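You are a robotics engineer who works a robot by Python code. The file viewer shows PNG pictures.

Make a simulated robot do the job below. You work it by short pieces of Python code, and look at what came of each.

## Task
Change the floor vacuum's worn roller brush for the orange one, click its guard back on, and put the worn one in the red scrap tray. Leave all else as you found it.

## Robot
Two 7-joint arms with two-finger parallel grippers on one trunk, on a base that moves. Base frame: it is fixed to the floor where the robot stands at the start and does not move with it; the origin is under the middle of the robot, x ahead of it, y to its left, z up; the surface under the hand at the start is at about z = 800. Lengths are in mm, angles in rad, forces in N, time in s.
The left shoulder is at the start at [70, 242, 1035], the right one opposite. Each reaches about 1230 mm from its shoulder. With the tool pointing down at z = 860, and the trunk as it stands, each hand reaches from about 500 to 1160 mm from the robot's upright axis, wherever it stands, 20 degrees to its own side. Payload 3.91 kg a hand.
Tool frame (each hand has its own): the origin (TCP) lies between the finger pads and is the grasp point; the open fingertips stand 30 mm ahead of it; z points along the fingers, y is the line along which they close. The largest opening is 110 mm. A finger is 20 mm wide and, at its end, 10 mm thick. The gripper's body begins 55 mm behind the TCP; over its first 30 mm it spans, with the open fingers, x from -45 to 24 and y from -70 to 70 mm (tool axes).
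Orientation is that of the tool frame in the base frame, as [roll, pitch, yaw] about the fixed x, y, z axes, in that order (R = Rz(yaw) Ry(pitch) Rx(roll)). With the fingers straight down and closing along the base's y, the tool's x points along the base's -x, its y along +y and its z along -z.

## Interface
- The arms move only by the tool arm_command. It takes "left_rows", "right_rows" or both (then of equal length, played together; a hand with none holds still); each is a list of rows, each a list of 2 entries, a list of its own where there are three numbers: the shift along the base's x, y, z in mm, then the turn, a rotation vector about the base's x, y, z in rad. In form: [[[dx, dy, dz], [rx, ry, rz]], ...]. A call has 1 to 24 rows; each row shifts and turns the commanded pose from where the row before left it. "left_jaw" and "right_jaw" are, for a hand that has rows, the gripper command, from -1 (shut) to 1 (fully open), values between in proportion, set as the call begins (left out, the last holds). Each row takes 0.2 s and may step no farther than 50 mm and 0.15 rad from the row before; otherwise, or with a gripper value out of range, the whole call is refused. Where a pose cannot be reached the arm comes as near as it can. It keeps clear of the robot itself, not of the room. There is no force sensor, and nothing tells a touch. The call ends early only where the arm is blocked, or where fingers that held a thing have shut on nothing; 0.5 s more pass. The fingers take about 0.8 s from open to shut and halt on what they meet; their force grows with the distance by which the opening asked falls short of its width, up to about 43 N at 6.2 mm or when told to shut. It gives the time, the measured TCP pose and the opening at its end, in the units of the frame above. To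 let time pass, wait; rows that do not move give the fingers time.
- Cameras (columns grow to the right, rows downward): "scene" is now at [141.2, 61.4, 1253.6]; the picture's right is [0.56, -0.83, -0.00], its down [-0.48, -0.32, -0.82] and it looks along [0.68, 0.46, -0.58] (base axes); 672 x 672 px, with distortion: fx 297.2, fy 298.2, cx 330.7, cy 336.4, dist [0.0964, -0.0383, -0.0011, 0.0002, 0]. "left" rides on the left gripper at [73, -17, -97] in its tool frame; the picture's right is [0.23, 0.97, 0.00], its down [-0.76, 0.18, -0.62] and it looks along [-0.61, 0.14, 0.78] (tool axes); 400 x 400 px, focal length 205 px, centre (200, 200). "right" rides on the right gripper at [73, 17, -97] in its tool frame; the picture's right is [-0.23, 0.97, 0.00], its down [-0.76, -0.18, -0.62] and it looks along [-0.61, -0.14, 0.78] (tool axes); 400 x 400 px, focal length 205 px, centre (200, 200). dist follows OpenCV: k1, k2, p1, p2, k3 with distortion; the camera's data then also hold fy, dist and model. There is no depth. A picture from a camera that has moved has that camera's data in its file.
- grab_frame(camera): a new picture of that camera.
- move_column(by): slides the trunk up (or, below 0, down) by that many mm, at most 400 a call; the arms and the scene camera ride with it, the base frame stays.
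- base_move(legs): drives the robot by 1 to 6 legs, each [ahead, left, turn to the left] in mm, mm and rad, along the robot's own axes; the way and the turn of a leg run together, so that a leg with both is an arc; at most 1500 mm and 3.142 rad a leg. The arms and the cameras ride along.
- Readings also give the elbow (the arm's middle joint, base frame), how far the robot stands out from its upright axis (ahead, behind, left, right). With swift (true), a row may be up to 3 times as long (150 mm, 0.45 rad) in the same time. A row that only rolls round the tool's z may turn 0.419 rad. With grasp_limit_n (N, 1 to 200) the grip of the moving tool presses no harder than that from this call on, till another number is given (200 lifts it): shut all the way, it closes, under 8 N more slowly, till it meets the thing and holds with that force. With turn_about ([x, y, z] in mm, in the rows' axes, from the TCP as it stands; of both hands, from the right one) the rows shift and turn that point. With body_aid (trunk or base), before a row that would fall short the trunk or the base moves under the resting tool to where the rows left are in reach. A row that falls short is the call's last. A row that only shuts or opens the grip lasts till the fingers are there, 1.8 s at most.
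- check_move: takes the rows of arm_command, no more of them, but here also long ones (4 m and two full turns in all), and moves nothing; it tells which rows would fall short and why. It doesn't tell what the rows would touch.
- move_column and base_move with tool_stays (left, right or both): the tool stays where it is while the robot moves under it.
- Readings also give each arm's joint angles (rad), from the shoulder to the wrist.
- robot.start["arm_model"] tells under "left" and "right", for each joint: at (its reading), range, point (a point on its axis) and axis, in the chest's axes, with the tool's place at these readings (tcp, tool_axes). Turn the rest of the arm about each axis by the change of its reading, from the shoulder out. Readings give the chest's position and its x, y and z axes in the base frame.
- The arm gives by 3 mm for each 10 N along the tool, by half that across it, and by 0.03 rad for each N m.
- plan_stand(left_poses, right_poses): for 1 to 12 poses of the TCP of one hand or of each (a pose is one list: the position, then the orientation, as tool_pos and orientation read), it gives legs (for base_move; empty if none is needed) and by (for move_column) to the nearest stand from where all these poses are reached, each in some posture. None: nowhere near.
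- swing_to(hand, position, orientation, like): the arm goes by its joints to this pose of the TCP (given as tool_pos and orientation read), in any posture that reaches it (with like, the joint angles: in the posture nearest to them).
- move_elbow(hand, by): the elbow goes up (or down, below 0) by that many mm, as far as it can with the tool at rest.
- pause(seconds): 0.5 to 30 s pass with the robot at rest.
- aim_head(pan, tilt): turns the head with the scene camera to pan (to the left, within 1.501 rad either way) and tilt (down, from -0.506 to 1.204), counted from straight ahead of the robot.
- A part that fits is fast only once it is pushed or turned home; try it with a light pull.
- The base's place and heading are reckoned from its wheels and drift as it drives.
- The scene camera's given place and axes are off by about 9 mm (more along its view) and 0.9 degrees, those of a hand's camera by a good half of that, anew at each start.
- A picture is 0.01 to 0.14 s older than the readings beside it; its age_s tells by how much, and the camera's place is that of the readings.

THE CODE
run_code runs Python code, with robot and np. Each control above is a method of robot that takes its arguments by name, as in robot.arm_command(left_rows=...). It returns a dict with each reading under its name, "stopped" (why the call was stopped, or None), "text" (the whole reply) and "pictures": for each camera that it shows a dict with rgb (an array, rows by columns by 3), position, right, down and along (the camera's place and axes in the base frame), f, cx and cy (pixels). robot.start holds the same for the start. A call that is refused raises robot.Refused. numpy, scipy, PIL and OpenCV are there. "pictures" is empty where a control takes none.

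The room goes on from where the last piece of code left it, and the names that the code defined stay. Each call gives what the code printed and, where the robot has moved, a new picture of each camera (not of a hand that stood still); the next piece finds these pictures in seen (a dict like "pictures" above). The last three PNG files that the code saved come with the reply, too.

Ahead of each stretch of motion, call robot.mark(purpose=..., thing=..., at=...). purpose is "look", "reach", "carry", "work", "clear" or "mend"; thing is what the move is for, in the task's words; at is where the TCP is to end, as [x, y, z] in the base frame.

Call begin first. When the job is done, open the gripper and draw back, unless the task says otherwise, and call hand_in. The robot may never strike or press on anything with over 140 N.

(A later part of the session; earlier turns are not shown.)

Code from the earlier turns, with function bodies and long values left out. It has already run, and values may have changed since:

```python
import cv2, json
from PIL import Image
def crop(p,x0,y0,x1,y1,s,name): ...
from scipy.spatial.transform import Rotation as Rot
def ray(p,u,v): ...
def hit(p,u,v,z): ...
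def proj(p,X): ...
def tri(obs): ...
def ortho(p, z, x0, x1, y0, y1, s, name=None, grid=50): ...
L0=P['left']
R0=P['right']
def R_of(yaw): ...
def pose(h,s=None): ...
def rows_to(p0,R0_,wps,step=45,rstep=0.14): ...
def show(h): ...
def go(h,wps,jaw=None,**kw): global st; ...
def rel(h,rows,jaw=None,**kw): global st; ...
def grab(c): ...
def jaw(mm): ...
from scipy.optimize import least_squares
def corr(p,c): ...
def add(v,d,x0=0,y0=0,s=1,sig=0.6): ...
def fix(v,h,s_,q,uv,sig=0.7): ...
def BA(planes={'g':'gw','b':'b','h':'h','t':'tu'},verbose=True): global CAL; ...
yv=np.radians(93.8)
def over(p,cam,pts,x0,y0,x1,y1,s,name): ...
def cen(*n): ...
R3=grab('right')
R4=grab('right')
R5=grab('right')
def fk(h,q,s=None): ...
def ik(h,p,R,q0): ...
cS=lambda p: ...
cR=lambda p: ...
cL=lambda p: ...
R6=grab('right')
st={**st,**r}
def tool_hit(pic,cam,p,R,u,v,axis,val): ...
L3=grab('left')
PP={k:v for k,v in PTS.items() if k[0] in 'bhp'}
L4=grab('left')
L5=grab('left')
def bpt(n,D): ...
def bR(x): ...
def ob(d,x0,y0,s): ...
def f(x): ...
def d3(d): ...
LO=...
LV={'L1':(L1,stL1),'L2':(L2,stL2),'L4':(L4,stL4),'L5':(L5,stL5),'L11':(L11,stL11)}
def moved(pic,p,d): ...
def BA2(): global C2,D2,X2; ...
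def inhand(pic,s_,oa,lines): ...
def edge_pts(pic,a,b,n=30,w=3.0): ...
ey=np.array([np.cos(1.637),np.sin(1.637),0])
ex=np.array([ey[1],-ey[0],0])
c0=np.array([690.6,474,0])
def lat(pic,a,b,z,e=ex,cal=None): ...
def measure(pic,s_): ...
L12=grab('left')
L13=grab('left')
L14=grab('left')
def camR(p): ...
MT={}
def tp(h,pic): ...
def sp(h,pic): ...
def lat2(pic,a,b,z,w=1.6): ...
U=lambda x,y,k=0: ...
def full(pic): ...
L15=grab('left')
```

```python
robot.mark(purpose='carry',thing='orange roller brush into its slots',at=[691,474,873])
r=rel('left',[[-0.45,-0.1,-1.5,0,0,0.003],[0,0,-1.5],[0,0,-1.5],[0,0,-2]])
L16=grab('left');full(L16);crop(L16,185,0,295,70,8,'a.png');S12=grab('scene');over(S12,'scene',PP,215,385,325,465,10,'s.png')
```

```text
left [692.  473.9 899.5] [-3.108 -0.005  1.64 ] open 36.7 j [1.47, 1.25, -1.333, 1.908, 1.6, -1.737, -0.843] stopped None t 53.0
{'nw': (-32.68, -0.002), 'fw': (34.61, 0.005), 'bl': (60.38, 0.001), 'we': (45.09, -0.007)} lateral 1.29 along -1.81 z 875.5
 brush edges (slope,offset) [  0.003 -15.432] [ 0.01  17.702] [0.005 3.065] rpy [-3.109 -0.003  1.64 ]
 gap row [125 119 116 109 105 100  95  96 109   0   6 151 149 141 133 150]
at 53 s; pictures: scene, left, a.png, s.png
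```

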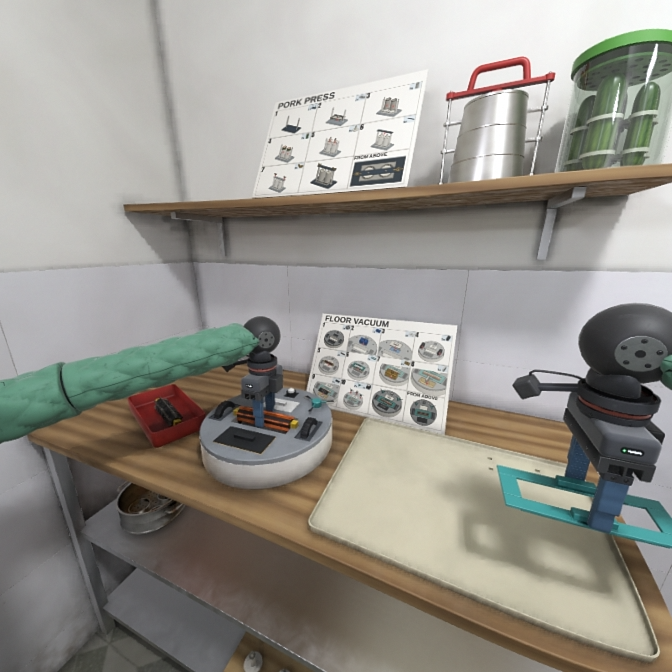

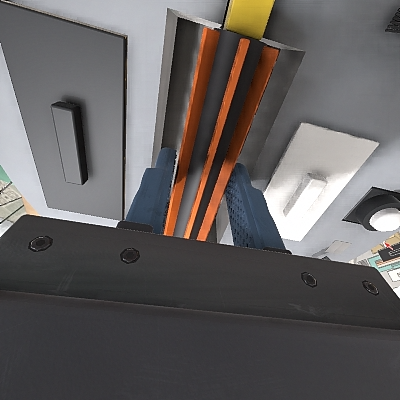

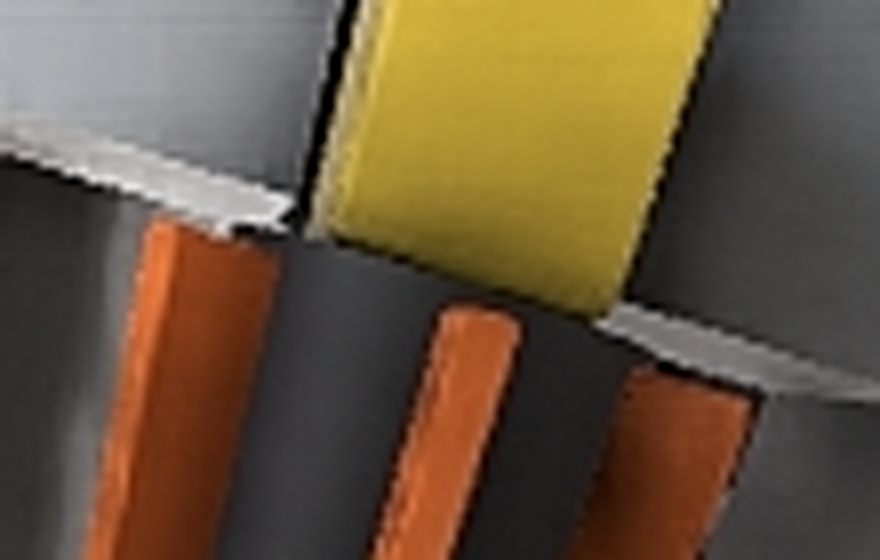

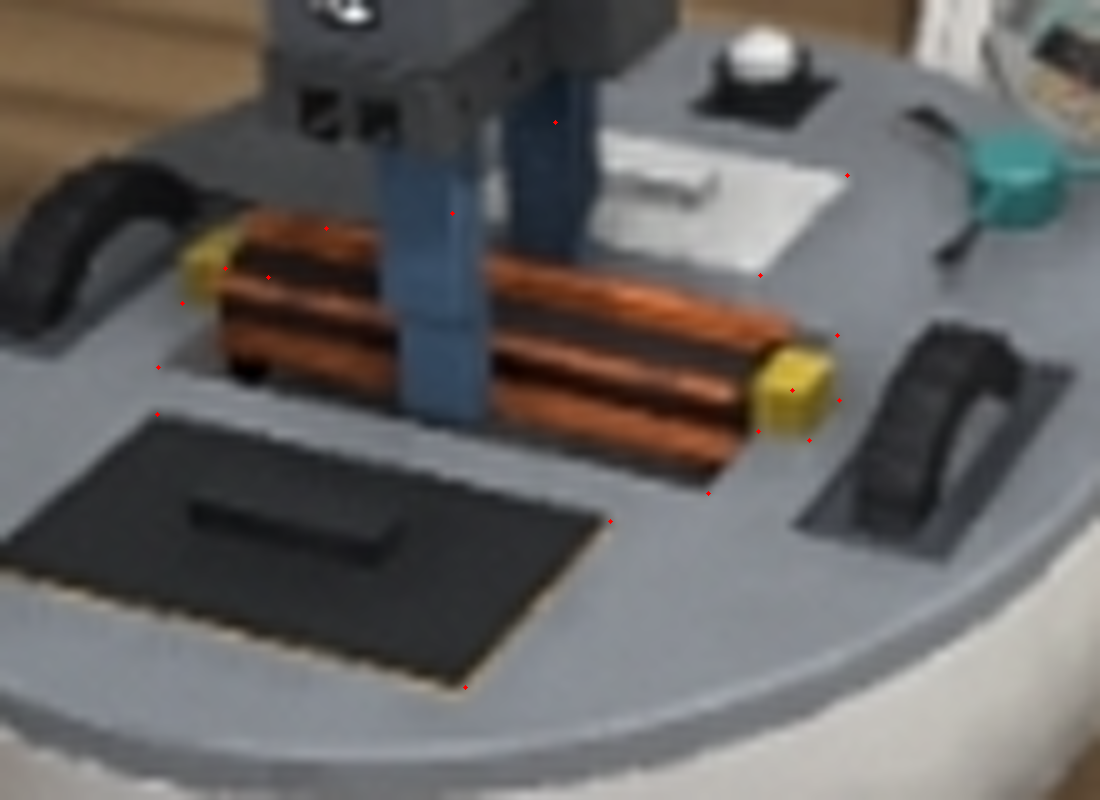

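```python
r=rel('left',[[-0.2,0,-4],[-0.2,0,-5],[-0.2,0,-6],[-0.1,0,-5],[0,0,-4],[0,0,-3]])
L17=grab('left');full(L17);over(L17,'left',PP,0,0,400,300,3,'l.png');S13=grab('scene');over(S13,'scene',PP,215,385,325,465,10,'s.png')
```

```text
left [691.2 474.  874.8] [-3.116  0.     1.637] open 36.7 j [1.45, 1.258, -1.36, 1.916, 1.578, -1.688, -0.85] stopped None t 54.6
{'nw': (-32.41, 0.005), 'fw': (34.99, 0.008), 'bl': (60.02, 0.013), 'we': (44.42, -0.008)} lateral 0.66 along -1.06 z 851.5
 brush edges (slope,offset) [  0.009 -15.802] [ 0.015 17.277] [0.007 2.567] rpy [-3.118  0.001  1.637]
 gap row [154 153 151 151 150 150 149 147 147 147 146 146 161 102   6  25]
at 55 s; pictures: scene, left, l.png, s.png
```

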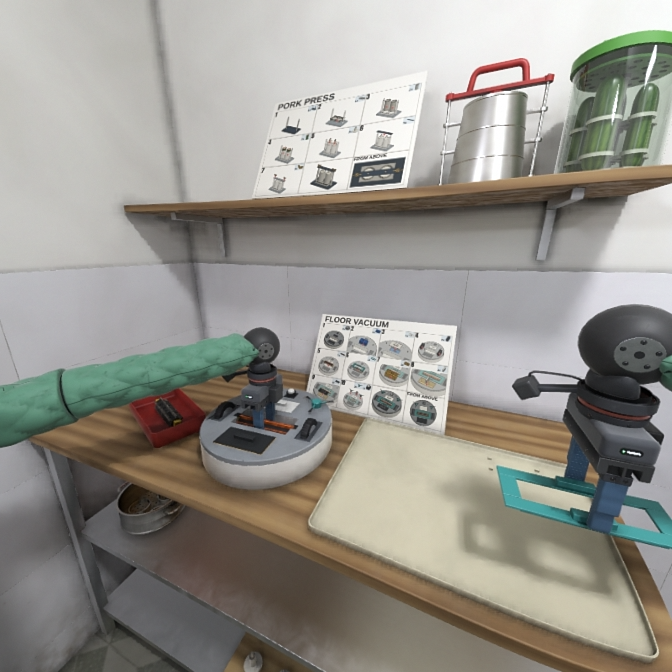

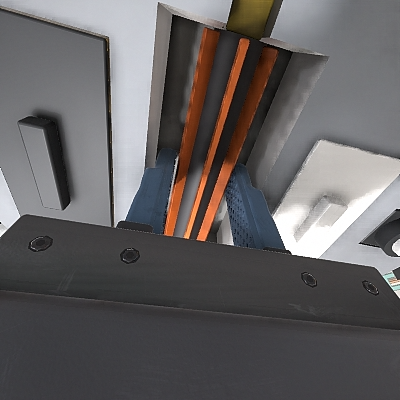

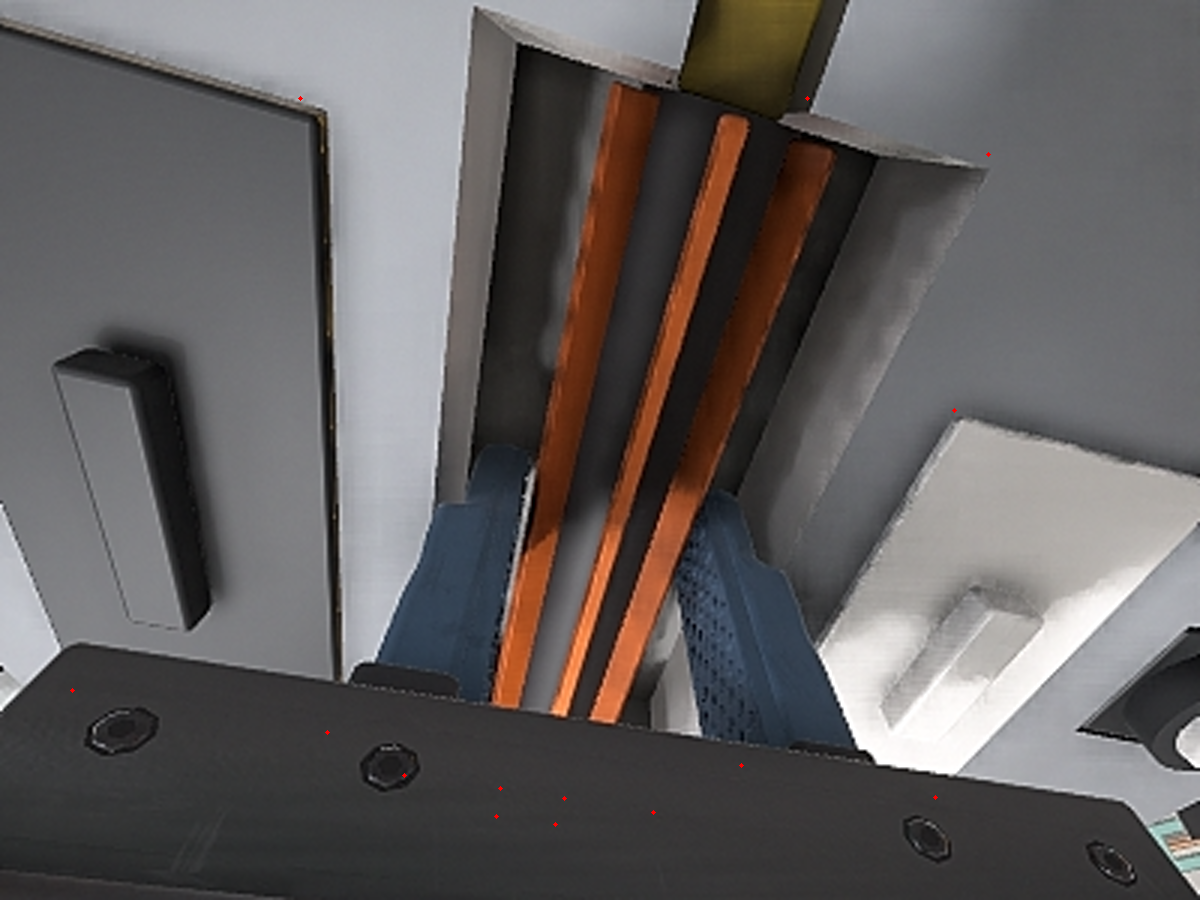

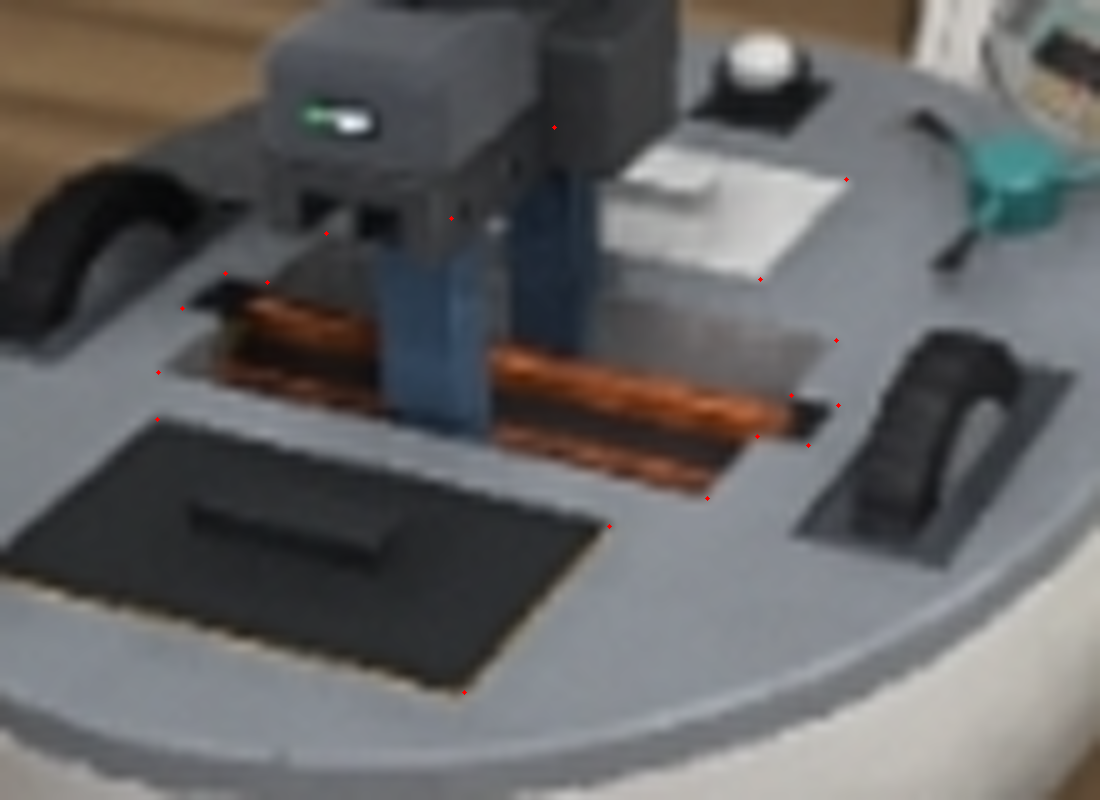

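```python
robot.mark(purpose='work',thing='orange roller brush, press home',at=[691,474,873])
r=rel('left',[[0,-0.3,-2.5],[0,-0.3,-2.5],[0,0,-1],[0,0,0]])
L18=grab('left');full(L18);over(L18,'left',PP,0,0,400,300,3,'l.png')
```

```text
left [691.  473.9 874.7] [-3.122  0.     1.636] open 36.7 j [1.449, 1.258, -1.358, 1.916, 1.576, -1.684, -0.852] stopped None t 55.5
{'nw': (-32.05, 0.001), 'fw': (35.48, 0.015), 'bl': (60.67, 0.012), 'we': (45.29, -0.013)} lateral 0.54 along -1.1 z 851.5
 brush edges (slope,offset) [  0.009 -15.514] [ 0.014 17.564] [0.006 2.848] rpy [-3.12  -0.001  1.638]
 gap row [154 153 152 152 150 149 150 148 149 149 147 147 149 180  10  23]
at 56 s; pictures: scene, l.png
```

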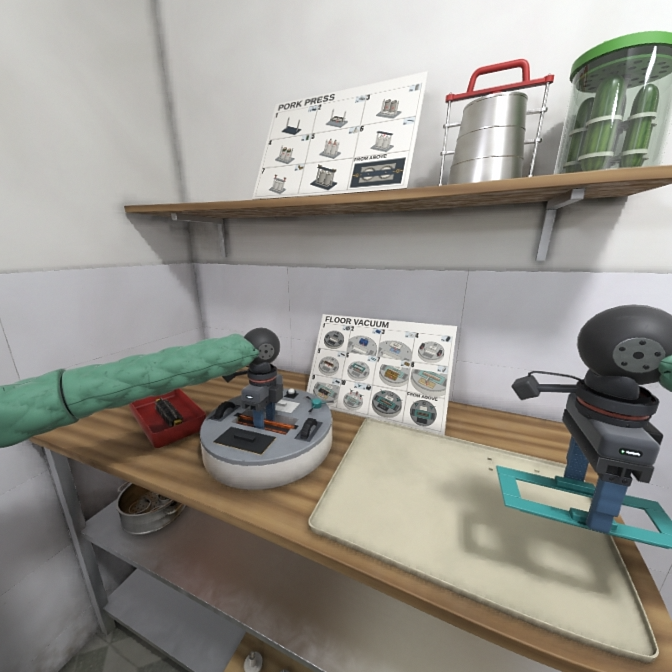

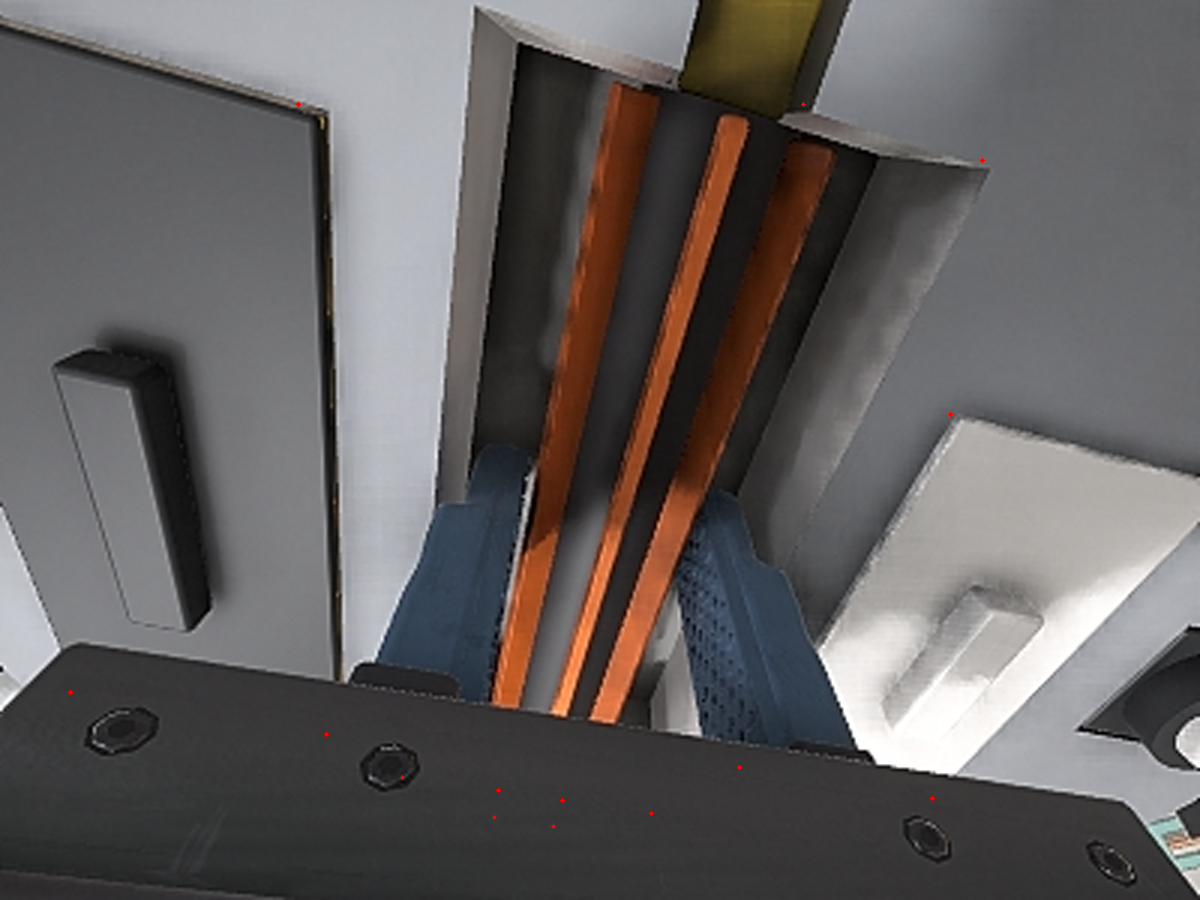

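```python
robot.mark(purpose='work',thing='orange roller brush, light pull check',at=[691,474,876])
r=rel('left',[[0,0,5],[0,0,4],[0,0,2.3],[0,0,0]])
L19=grab('left');full(L19)
```

```text
left [690.5 474.8 875.1] [-3.113 -0.001  1.639] open 36.7 j [1.45, 1.258, -1.354, 1.918, 1.581, -1.695, -0.845] stopped None t 56.6
{'nw': (-32.38, 0.003), 'fw': (35.07, -0.004), 'bl': (60.95, 0.015), 'we': (45.3, -0.013)} lateral 0.1 along -1.98 z 852.4
 brush edges (slope,offset) [  0.003 -16.146] [ 0.012 16.801] [0.004 2.134] rpy [-3.115 -0.001  1.639]
 gap row [168 167 166 165 164 164 163 161 161 160 160 160 158 158 176  75]
at 57 s; pictures: scene
```

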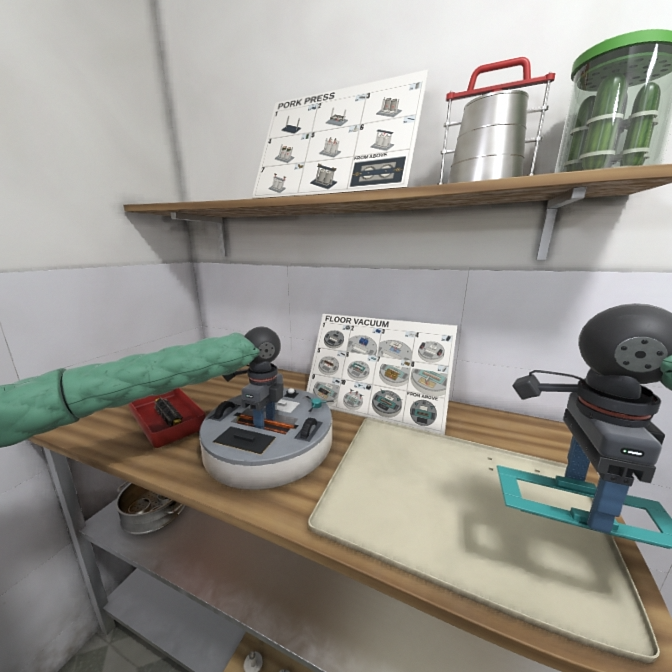

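```python
def flow(A,B,pts,cam):
    a=cv2.cvtColor(A['rgb'],cv2.COLOR_RGB2GRAY);b=cv2.cvtColor(B['rgb'],cv2.COLOR_RGB2GRAY)
    b=np.clip(b*(a[:220].mean()/b[:220].mean()),0,255).astype(np.uint8)
    p0=(np.array(pts,np.float32)/3-.5).reshape(-1,1,2)
    p1,ok,_=cv2.calcOpticalFlowPyrLK(a,b,p0,None,winSize=(21,21),maxLevel=1)
    c=corr(A,CAL[cam]);X=np.array([hit(c,*(q+.5),872) for q in p0[:,0]]);p=tp(cam,A)[0]
    s=least_squares(lambda d:np.concatenate([((proj(moved(c,p,d),X)-p1[:,0]-.5)/.3).ravel(),d[3:]/.01]),np.zeros(6),x_scale='jac',loss='soft_l1');print('moved',s.x,np.abs(s.fun).max().round(1));return s.x
FP=[(322,113),(474,8),(988,168),(960,418),(53,368),(187,628),(1080,730),(128,622),(130,388)]
flow(L17,L18,FP,'left');flow(L17,L19,FP,'left')
r=rel('left',[[0,0,1.5],[0,0,0]])
L20=grab('left');full(L20);flow(L17,L20,FP,'left')
```

```text
moved [-0.164 -0.048  0.004 -0.001 -0.002  0.   ] 0.8
moved [-0.408 -1.014  0.898  0.004  0.006  0.003] 35.4
left [689.2 474.  877.1] [-3.117 -0.002  1.638] open 36.7 j [1.452, 1.258, -1.353, 1.92, 1.581, -1.696, -0.845] stopped None t 57.1
{'nw': (-33.17, 0.003), 'fw': (35.07, 0.006), 'bl': (60.57, 0.007), 'we': (44.71, -0.002)} lateral -0.23 along -1.53 z 854.6
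 brush edges (slope,offset) [  0.005 -16.927] [ 0.013 16.075] [0.005 1.411] rpy [-3.115 -0.001  1.638]
 gap row [154 154 155 153 151 151 151 149 150 148 149 147 146 147 163  72]
moved [-0.567 -0.664  2.244 -0.001  0.003  0.002] 13.7
at 57 s; pictures: scene
```

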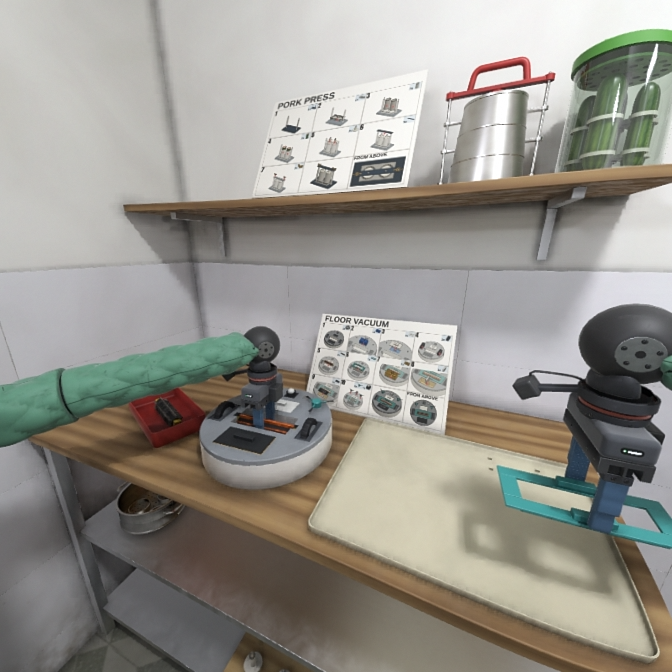

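```python
LO['L18']=d3(dict(bFL=(322,114),hNL=(959,417),pFL=(989,168),pNL=(475,7),piFL=(814,112),kNL=(52,369),kFL=(131,387),kNR=(128,622),kFR=(188,630),cNR=(1076,730),cNL=(1189,628)))
LV['L18']=(L18,sp('left',L18))
for k in LV: LV[k]=(LV[k][0],sp('left',LV[k][0]))
BA2()
# did the worn brush shift in its slots when it was gripped?
a=cv2.cvtColor(L3['rgb'],cv2.COLOR_RGB2GRAY);b=cv2.cvtColor(L4['rgb'],cv2.COLOR_RGB2GRAY)
pts=[(328,97),(1003,157),(829,97),(525,32),(970,408),(48,363),(745,115),(690,300),(655,410),(625,520),(595,610),(580,680)]
p0=(np.array(pts,np.float32)/3-.5).reshape(-1,1,2)
p1,ok,_=cv2.calcOpticalFlowPyrLK(a,b,p0,None,winSize=(13,13),maxLevel=0)
for q,d in zip(pts,(p1-p0)[:,0]):print(q,d)
im=np.hstack([cv2.resize(p['rgb'][0:70,150:340],None,fx=3.5,fy=3.5,interpolation=cv2.INTER_CUBIC) for p in(L4,L18)])
im2=np.hstack([cv2.resize(p['rgb'][180:250,110:300],None,fx=3.5,fy=3.5,interpolation=cv2.INTER_CUBIC) for p in(L4,L18)])
Image.fromarray(np.vstack([im,im2])).save('a.png')
```

```text
rms 0.5840207459392186 3.517608018897231 [-2.15   1.113  7.045  0.001  0.013  0.004]
L1 [-0.081  0.039  0.018  0.     0.001  0.001] tcp [691.413 472.499 999.172] [-3.138  0.005  1.64 ] axis pt [691.349 472.381 976.873]
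L2 [ 0.496 -0.495  0.165 -0.002 -0.001 -0.   ] tcp [691.572 472.67  921.262] [ 3.139 -0.001  1.641] axis pt [691.621 472.7   898.962]
L4 [2.111 0.153 0.072 0.001 0.001 0.001] tcp [692.041 471.473 873.239] [-3.141  0.     1.64 ] axis pt [692.026 471.467 850.939]
L5 [-0.112  0.193  0.071  0.001 -0.001 -0.002] tcp [691.795 471.71  904.235] [-3.141  0.001  1.639] axis pt [691.772 471.694 881.935]
L11 [-1.249  0.644 -0.394  0.    -0.    -0.   ] tcp [690.717 475.051 911.639] [3.135 0.    1.638] axis pt [690.87  475.06  889.339]
L18 [-0.248 -0.611  0.011 -0.001  0.001  0.   ] tcp [693.114 473.15  873.831] [-3.119 -0.001  1.638] axis pt [692.613 473.132 851.536]
slots [692.721 470.868 866.416] 1.6375211911826573 180.3487231073554 17.403071046749737 17.41958385613506
(328, 97) [-0.694  0.552]
(1003, 157) [0.004 0.412]
(829, 97) [-0.167  0.29 ]
(525, 32) [-0.255  0.285]
(970, 408) [-0.214  0.765]
(48, 363) [-0.729  0.669]
(745, 115) [-1.237  1.956]
(690, 300) [-1.069  1.345]
(655, 410) [-1.042  1.284]
(625, 520) [-0.775  1.097]
(595, 610) [-0.606  1.03 ]
(580, 680) [-0.667  1.071]
at 57 s; pictures: a.png
```

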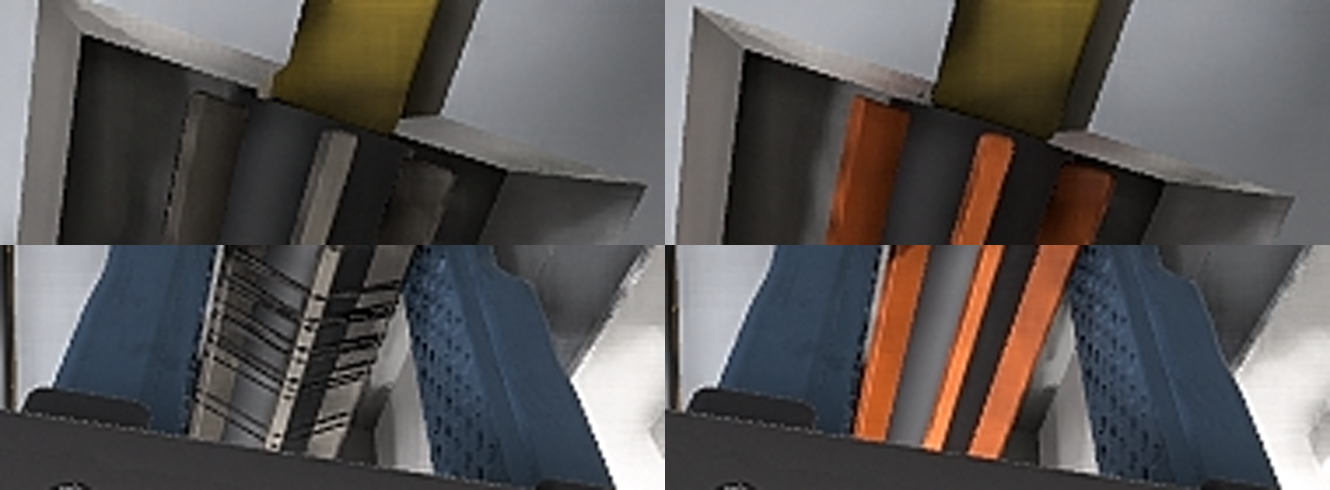

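```python
robot.mark(purpose='work',thing='orange roller brush, press home',at=[690.5,474,873])
r=rel('left',[[0.3,-0.3,5],[0,0,4],[0,0,0],[0,-0.3,-6],[0,0,-6],[0,0,-5],[0,0,-4],[0,0,-4],[0,0,0]])
L21=grab('left');full(L21);flow(L17,L21,FP,'left')
```

```text
left [689.2 474.  873.8] [-3.118 -0.002  1.639] open 36.7 j [1.436, 1.255, -1.347, 1.915, 1.574, -1.689, -0.848] stopped None t 59.0
{'nw': (-33.69, 0.004), 'fw': (33.64, 0.016), 'bl': (60.23, 0.014), 'we': (44.56, -0.011)} lateral -0.07 along -2.42 z 851.1
 brush edges (slope,offset) [  0.005 -17.77 ] [ 0.013 15.215] [0.006 0.502] rpy [-3.119 -0.001  1.637]
 gap row [168 168 164 163 163 161 160 161 160 157 158 157 157 156 158 184]
moved [-0.647 -1.392 -0.059  0.001 -0.001  0.002] 28.5
at 59 s; pictures: scene, left
```

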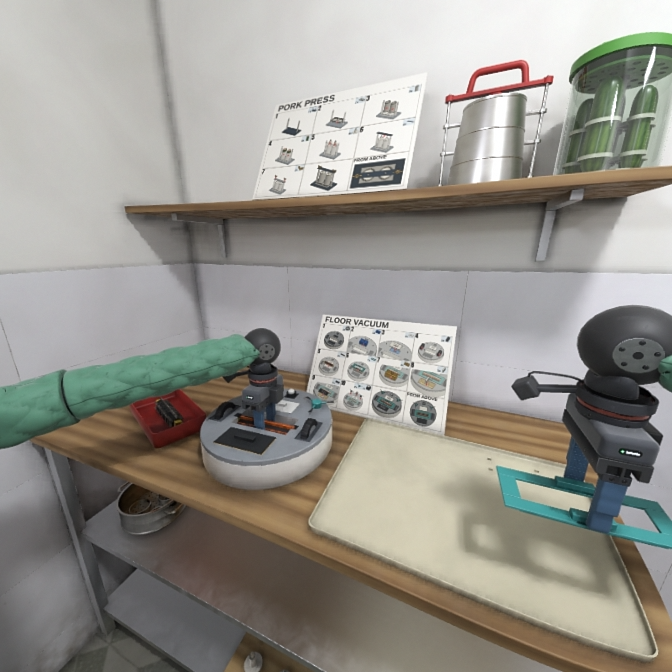

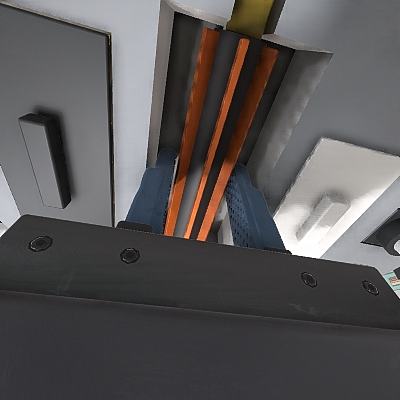

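```python
robot.mark(purpose='clear',thing='orange roller brush',at=[690.5,474,922])
r=rel('left',[[0,0,6],[0.3,0,5]])
r=rel('left',[[0,0,0]],jaw=jaw(41.5))
L22=grab('left')
r=rel('left',[[0.3,0,6],[0.4,0,10],[0.3,0,15],[0,0,19]])
L23=grab('left');stL23=dict(st);crop(L23,0,0,400,300,3,'l.png')
crop(L23,160,0,300,100,8,'a.png');crop(L23,120,130,260,250,8,'b.png')
```

```text
left [690.8 472.6 874.4] [-3.111  0.     1.638] open 36.7 j [1.438, 1.253, -1.344, 1.913, 1.58, -1.7, -0.846] stopped None t 59.6
left [690.8 473.5 875. ] [-3.114 -0.003  1.637] open 41.6 j [1.436, 1.253, -1.344, 1.916, 1.578, -1.695, -0.845] stopped None t 60.4
left [691.4 473.2 923.2] [-3.111 -0.001  1.64 ] open 41.8 j [1.517, 1.244, -1.34, 1.902, 1.627, -1.765, -0.84] stopped None t 61.6
at 62 s; pictures: scene, left, l.png, a.png, b.png
```

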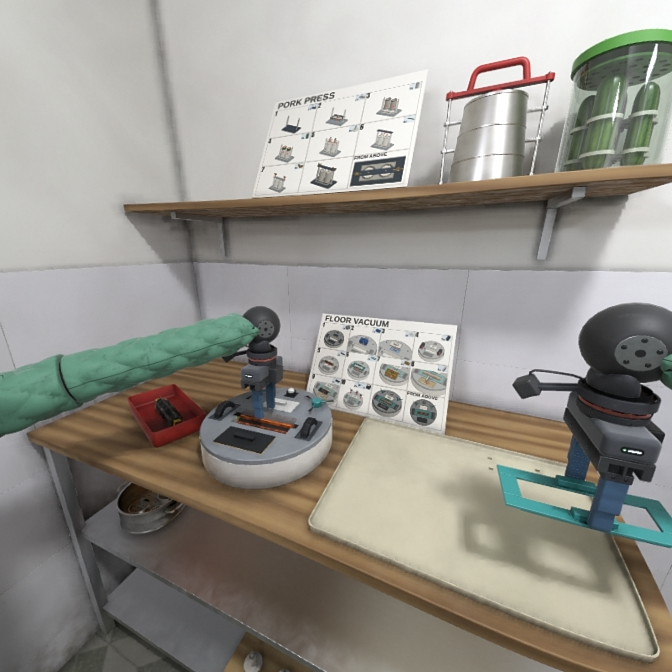

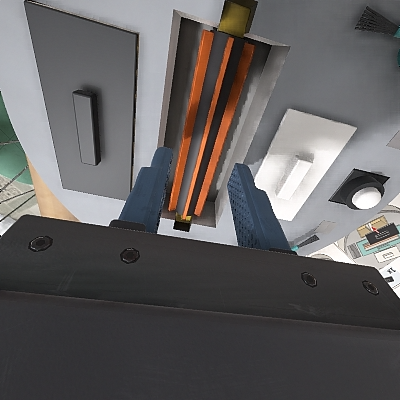

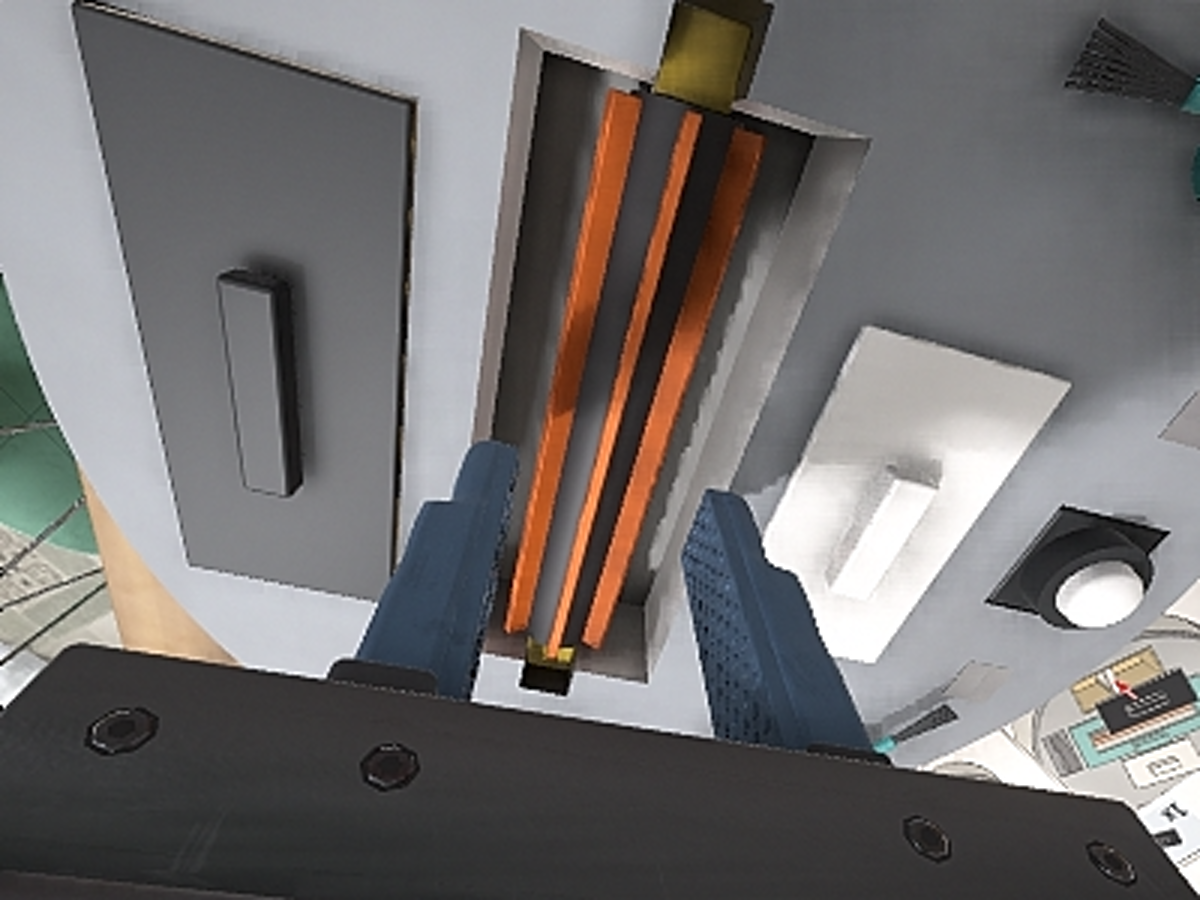

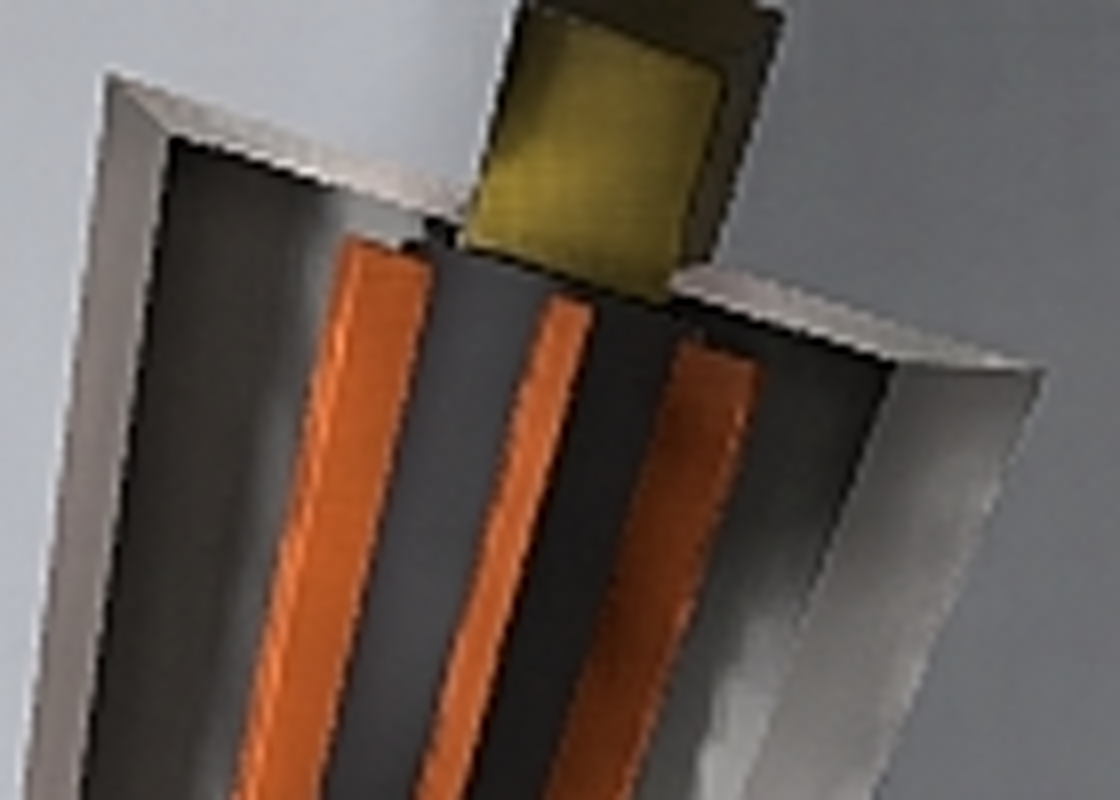

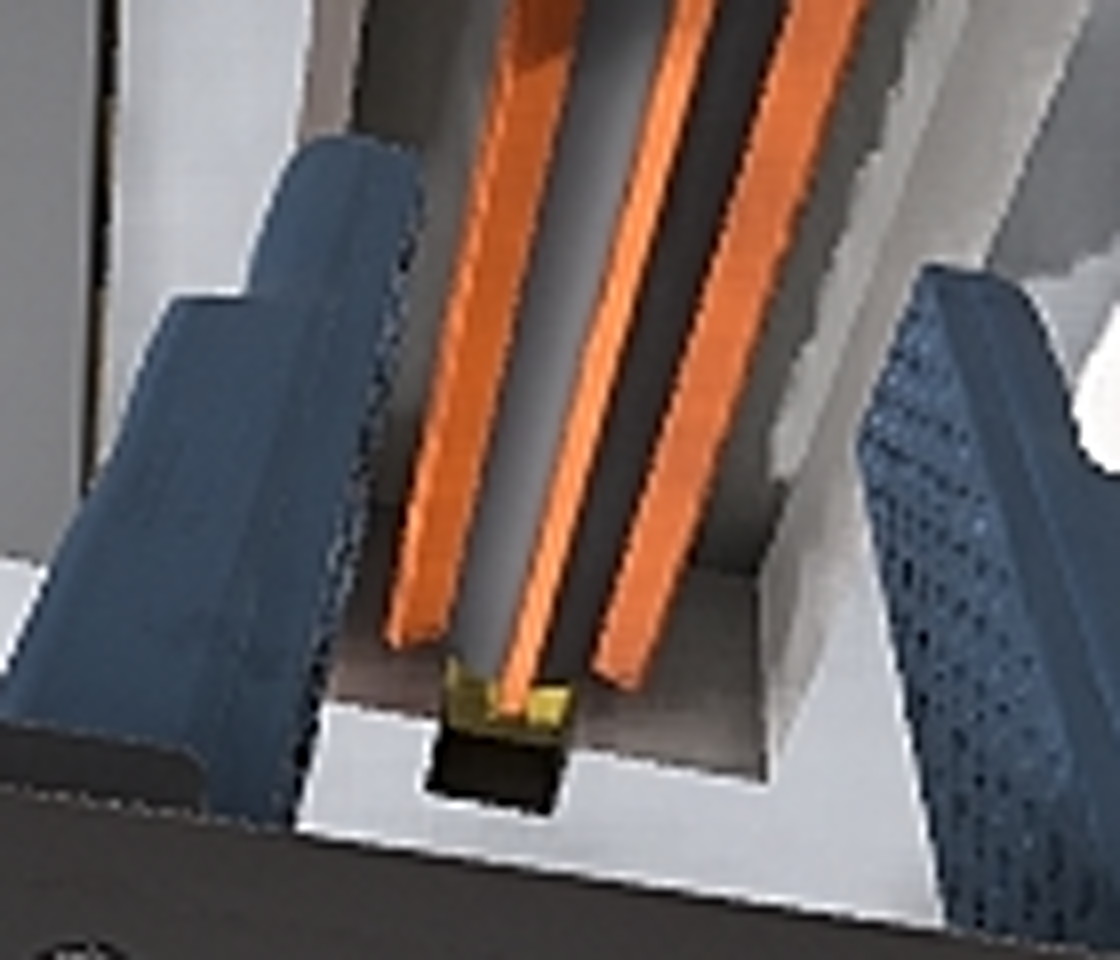

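```python
R7=grab('right')
print('guard in hand',np.abs(R7['rgb'].astype(float)-R6['rgb']).mean(),st['right_tool_pos'],st['right_opening'])
Rr=pose('right')[1]
rr=rows_to([600,-110,985],Rr,[([685,440,985],None),([690,473,965],None),([689.9,473,925],None,20),([689.9,473,920.9],None)])
lr=rows_to(*pose('left'),[([688,490,965],None,48),([665,560,995],None),([570,740,1010],R_of(yv))])
lr+=[[[0,0,0],[0,0,0]]]*(len(rr)-len(lr));print(len(rr),robot.check_move(left_rows=lr,right_rows=rr)['text'])
robot.mark(purpose='carry',thing='brush guard back onto the vacuum',at=[690,473,921])
r=robot.arm_command(left_rows=lr,right_rows=rr,left_jaw=1);st={**st,**r};show('left');show('right')
R8=grab('right');S14=grab('scene')
crop(R8,0,0,400,300,3,'r.png');over(S14,'scene',PP,215,385,325,465,10,'s.png');crop(S13,490,455,672,555,6,'g.png')
```

```text
guard in hand 5.639408333333333 [601.9, -111.4, 988.4] 70.0
18 every row is in reach
left [ 569.6  740.9 1008.8] [3.138 0.003 1.636] open 109.8 j [1.546, 1.599, -1.213, 1.777, 1.635, -1.888, -1.319] stopped None t 65.6
right [690.5 472.6 922.7] [3.14  0.    1.632] open 70.0 j [1.703, -0.353, -1.557, 1.045, -1.456, 1.597, -0.23] stopped None t 65.6
at 66 s; pictures: scene, right, left, r.png, s.png, g.png
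```

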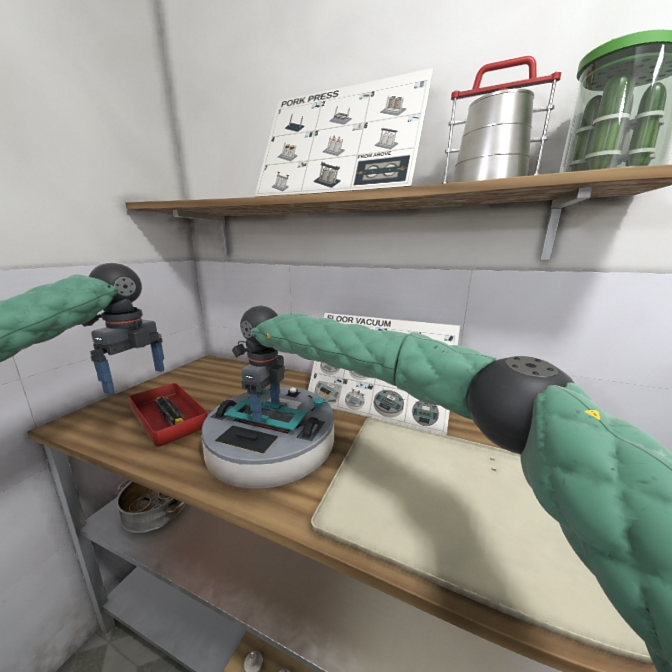

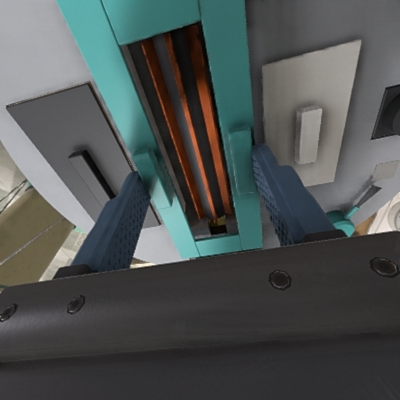

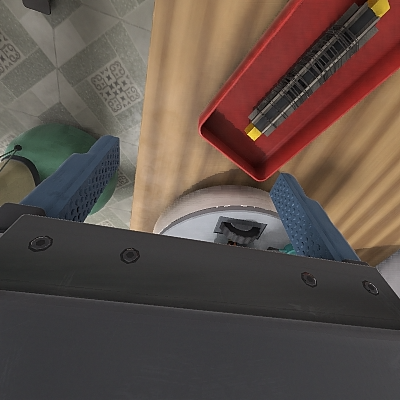

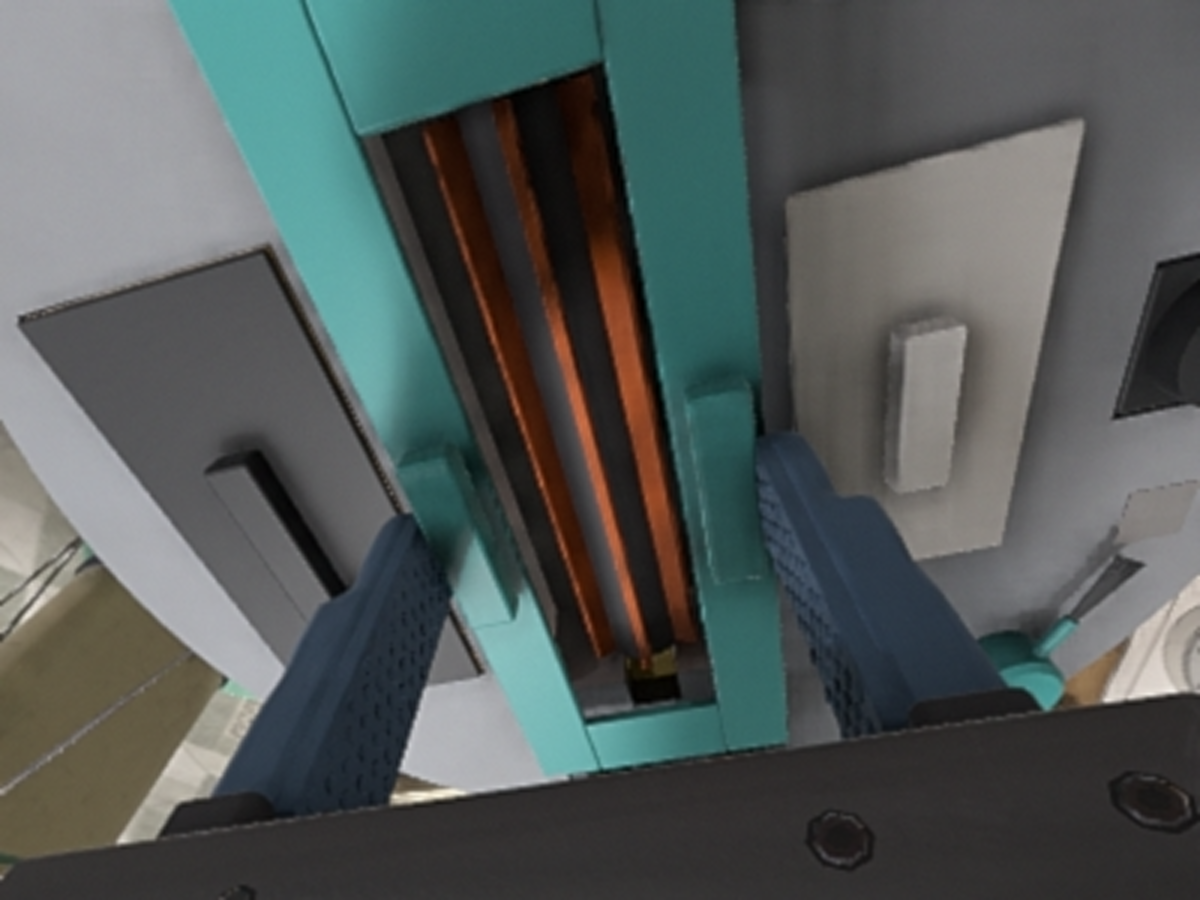

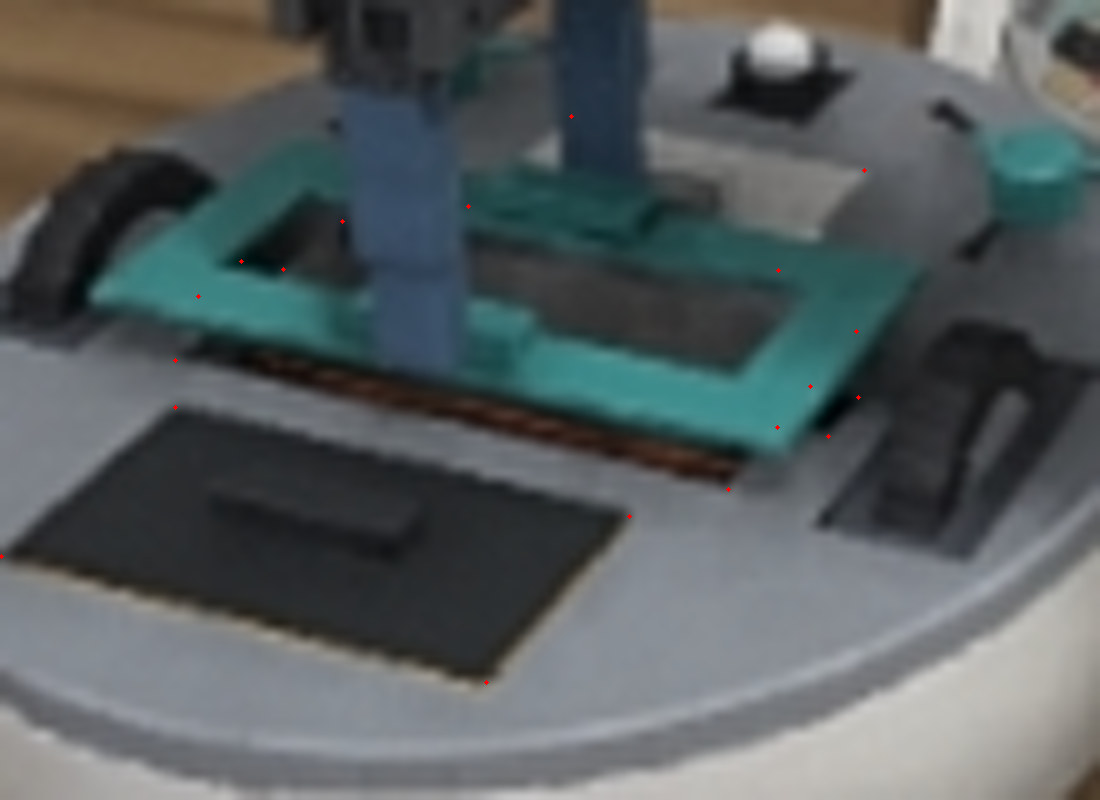

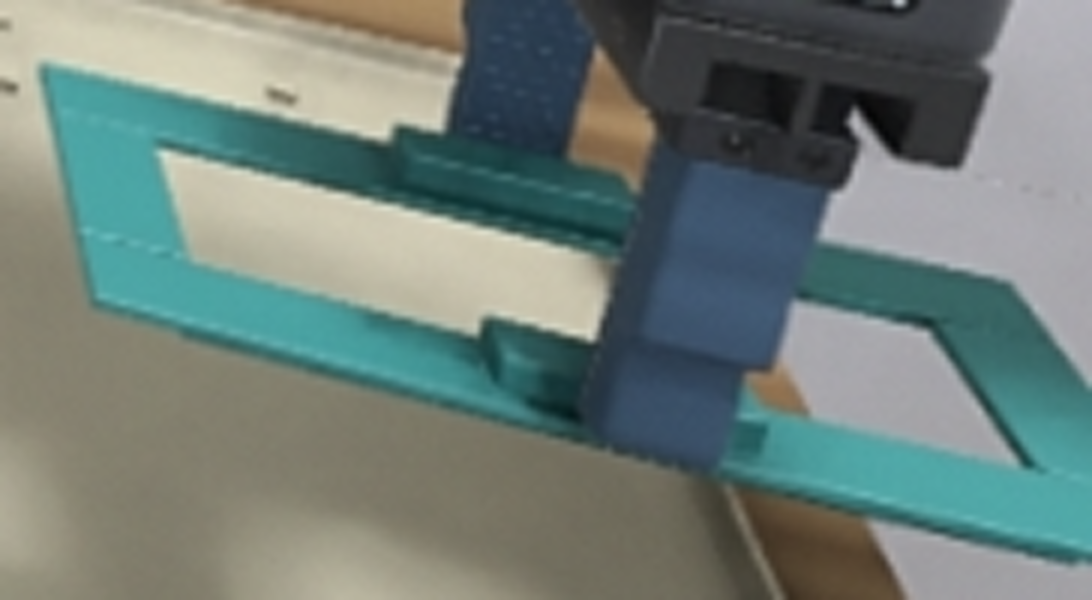

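```python
from scipy.ndimage import map_coordinates
def edge1(g,c,nn,w,sign=0):
    t=np.array([nn[1],-nn[0]]);ss=np.arange(-w,w+.01,.05);pr=0
    for k in(-1.5,-.5,.5,1.5):
        q=c+t*k+ss[:,None]*nn-.5;pr=pr+map_coordinates(g,[q[:,1],q[:,0]],order=3,mode='nearest',prefilter=False)
    d=np.gradient(pr);i=np.argmax(np.abs(d) if sign==0 else d*sign);return c+nn*ss[i],np.sign(d[i])
gray=lambda p:cv2.cvtColor(p['rgb'],cv2.COLOR_RGB2GRAY).astype(np.float32)
ED=[((20,318),(210,262),871),((12,412),(235,680),872.5),((830,202),(1120,123),873),((1136,150),(1038,560),873),((803,230),(806,410),873),((965,589),(1020,582),873),((1192,350),(1162,432),872),((1168,445),(1194,442),872),((176,515),(285,650),880),((428,718),(462,714),872.5)]
MOD=[];cR4=cR(R4);pR4,RR4=tp('right',R4);g=gray(R4)
for a,b,z in ED:
    a,b=np.array(a)/3,np.array(b)/3;t=(b-a)/np.linalg.norm(b-a);nn=np.array([-t[1],t[0]])
    es=[edge1(g,a+(b-a)*u,nn,2) for u in np.linspace(0,1,max(4,int(np.linalg.norm(b-a)/5)))]
    sg=np.sign(sum(e[1] for e in es))
    for e in es:
        if e[1]==sg:MOD.append((hit(cR4,*e[0],z),nn,sg))
def track(pic,name=None):
    g=gray(pic);p,R=tp('right',pic);d=np.concatenate([p-pR4,(R*RR4.inv()).as_rotvec()]);d0=d.copy();X=np.array([m[0] for m in MOD]);N=np.array([m[1] for m in MOD])
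    for w in(6,2.5,1.5):
        u=proj(moved(cR4,pR4,d),X);e=np.array([edge1(g,q,m[1],w,m[2])[0] for q,m in zip(u,MOD)])
        s=least_squares(lambda x:np.concatenate([((proj(moved(cR4,pR4,x),X)-e)*N).sum(1)/.25,(x[3:]-d0[3:])/.004]),d,loss='soft_l1',x_scale='jac');d=s.x
    gd=d[:3]+Rot.from_rotvec(d[3:]).apply([0,0,-38])+[0,0,38]
    print('guard offset from home',gd.round(2),'rot',d[3:],'rms',np.sqrt(np.mean(s.fun**2)).round(2));return gd,d[3:]
for p_ in(R3,R4,R5,R8):track(p_)
for A in(R3,R5,R8):
    p0=(np.array([(360,135),(603,62),(587,720),(718,701),(305,5)],np.float32)/3-.5).reshape(-1,1,2)
    ch=lambda p:np.clip((p['rgb'][...,1].astype(int)-p['rgb'][...,0])*5,0,255).astype(np.uint8)
    print((cv2.calcOpticalFlowPyrLK(ch(R4),ch(A),p0,None,winSize=(15,15),maxLevel=1)[0]-p0)[:4,0].round(2).tolist())
```

```text
guard offset from home [-1.98  0.01 -0.71] rot [-0.006 -0.002  0.001] rms 1.37
guard offset from home [ 0.  0. -0.] rot [ 0.  0. -0.] rms 0.05
guard offset from home [-1.07  0.89 13.53] rot [-0.001  0.     0.   ] rms 1.07
guard offset from home [-0.7   0.22 15.65] rot [-0.003 -0.005  0.001] rms 1.21
[[2.6600000858306885, -0.8399999737739563], [4.739999771118164, -0.7900000214576721], [2.309999942779541, -0.11999999731779099], [1.7999999523162842, -0.10999999940395355]]
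[[-0.38999998569488525, -0.05000000074505806], [-0.14000000059604645, 0.4099999964237213], [0.10000000149011612, -0.14000000059604645], [-0.029999999329447746, -0.1599999964237213]]
[[-0.6800000071525574, -0.12999999523162842], [-0.07999999821186066, -0.30000001192092896], [0.18000000715255737, 0.1899999976158142], [0.12999999523162842, 0.14000000059604645]]
at 66 s; pictures: none, as the robot has not moved
```

```python
robot.mark(purpose='carry',thing='brush guard back onto the vacuum',at=[690,473,907])
r=rel('right',[[0.4,-0.1,-4,0.001,0.002,0],[0.1,0,-3.5],[0,0,0]])
R9=grab('right');track(R9)
```

```text
right [689.3 473.  917. ] [-3.141  0.     1.632] open 70.0 j [1.695, -0.351, -1.562, 1.049, -1.459, 1.59, -0.229] stopped None t 66.9
guard offset from home [-1.   -0.57  7.85] rot [-0.002 -0.005  0.   ] rms 1.04
at 67 s; pictures: scene, right
```

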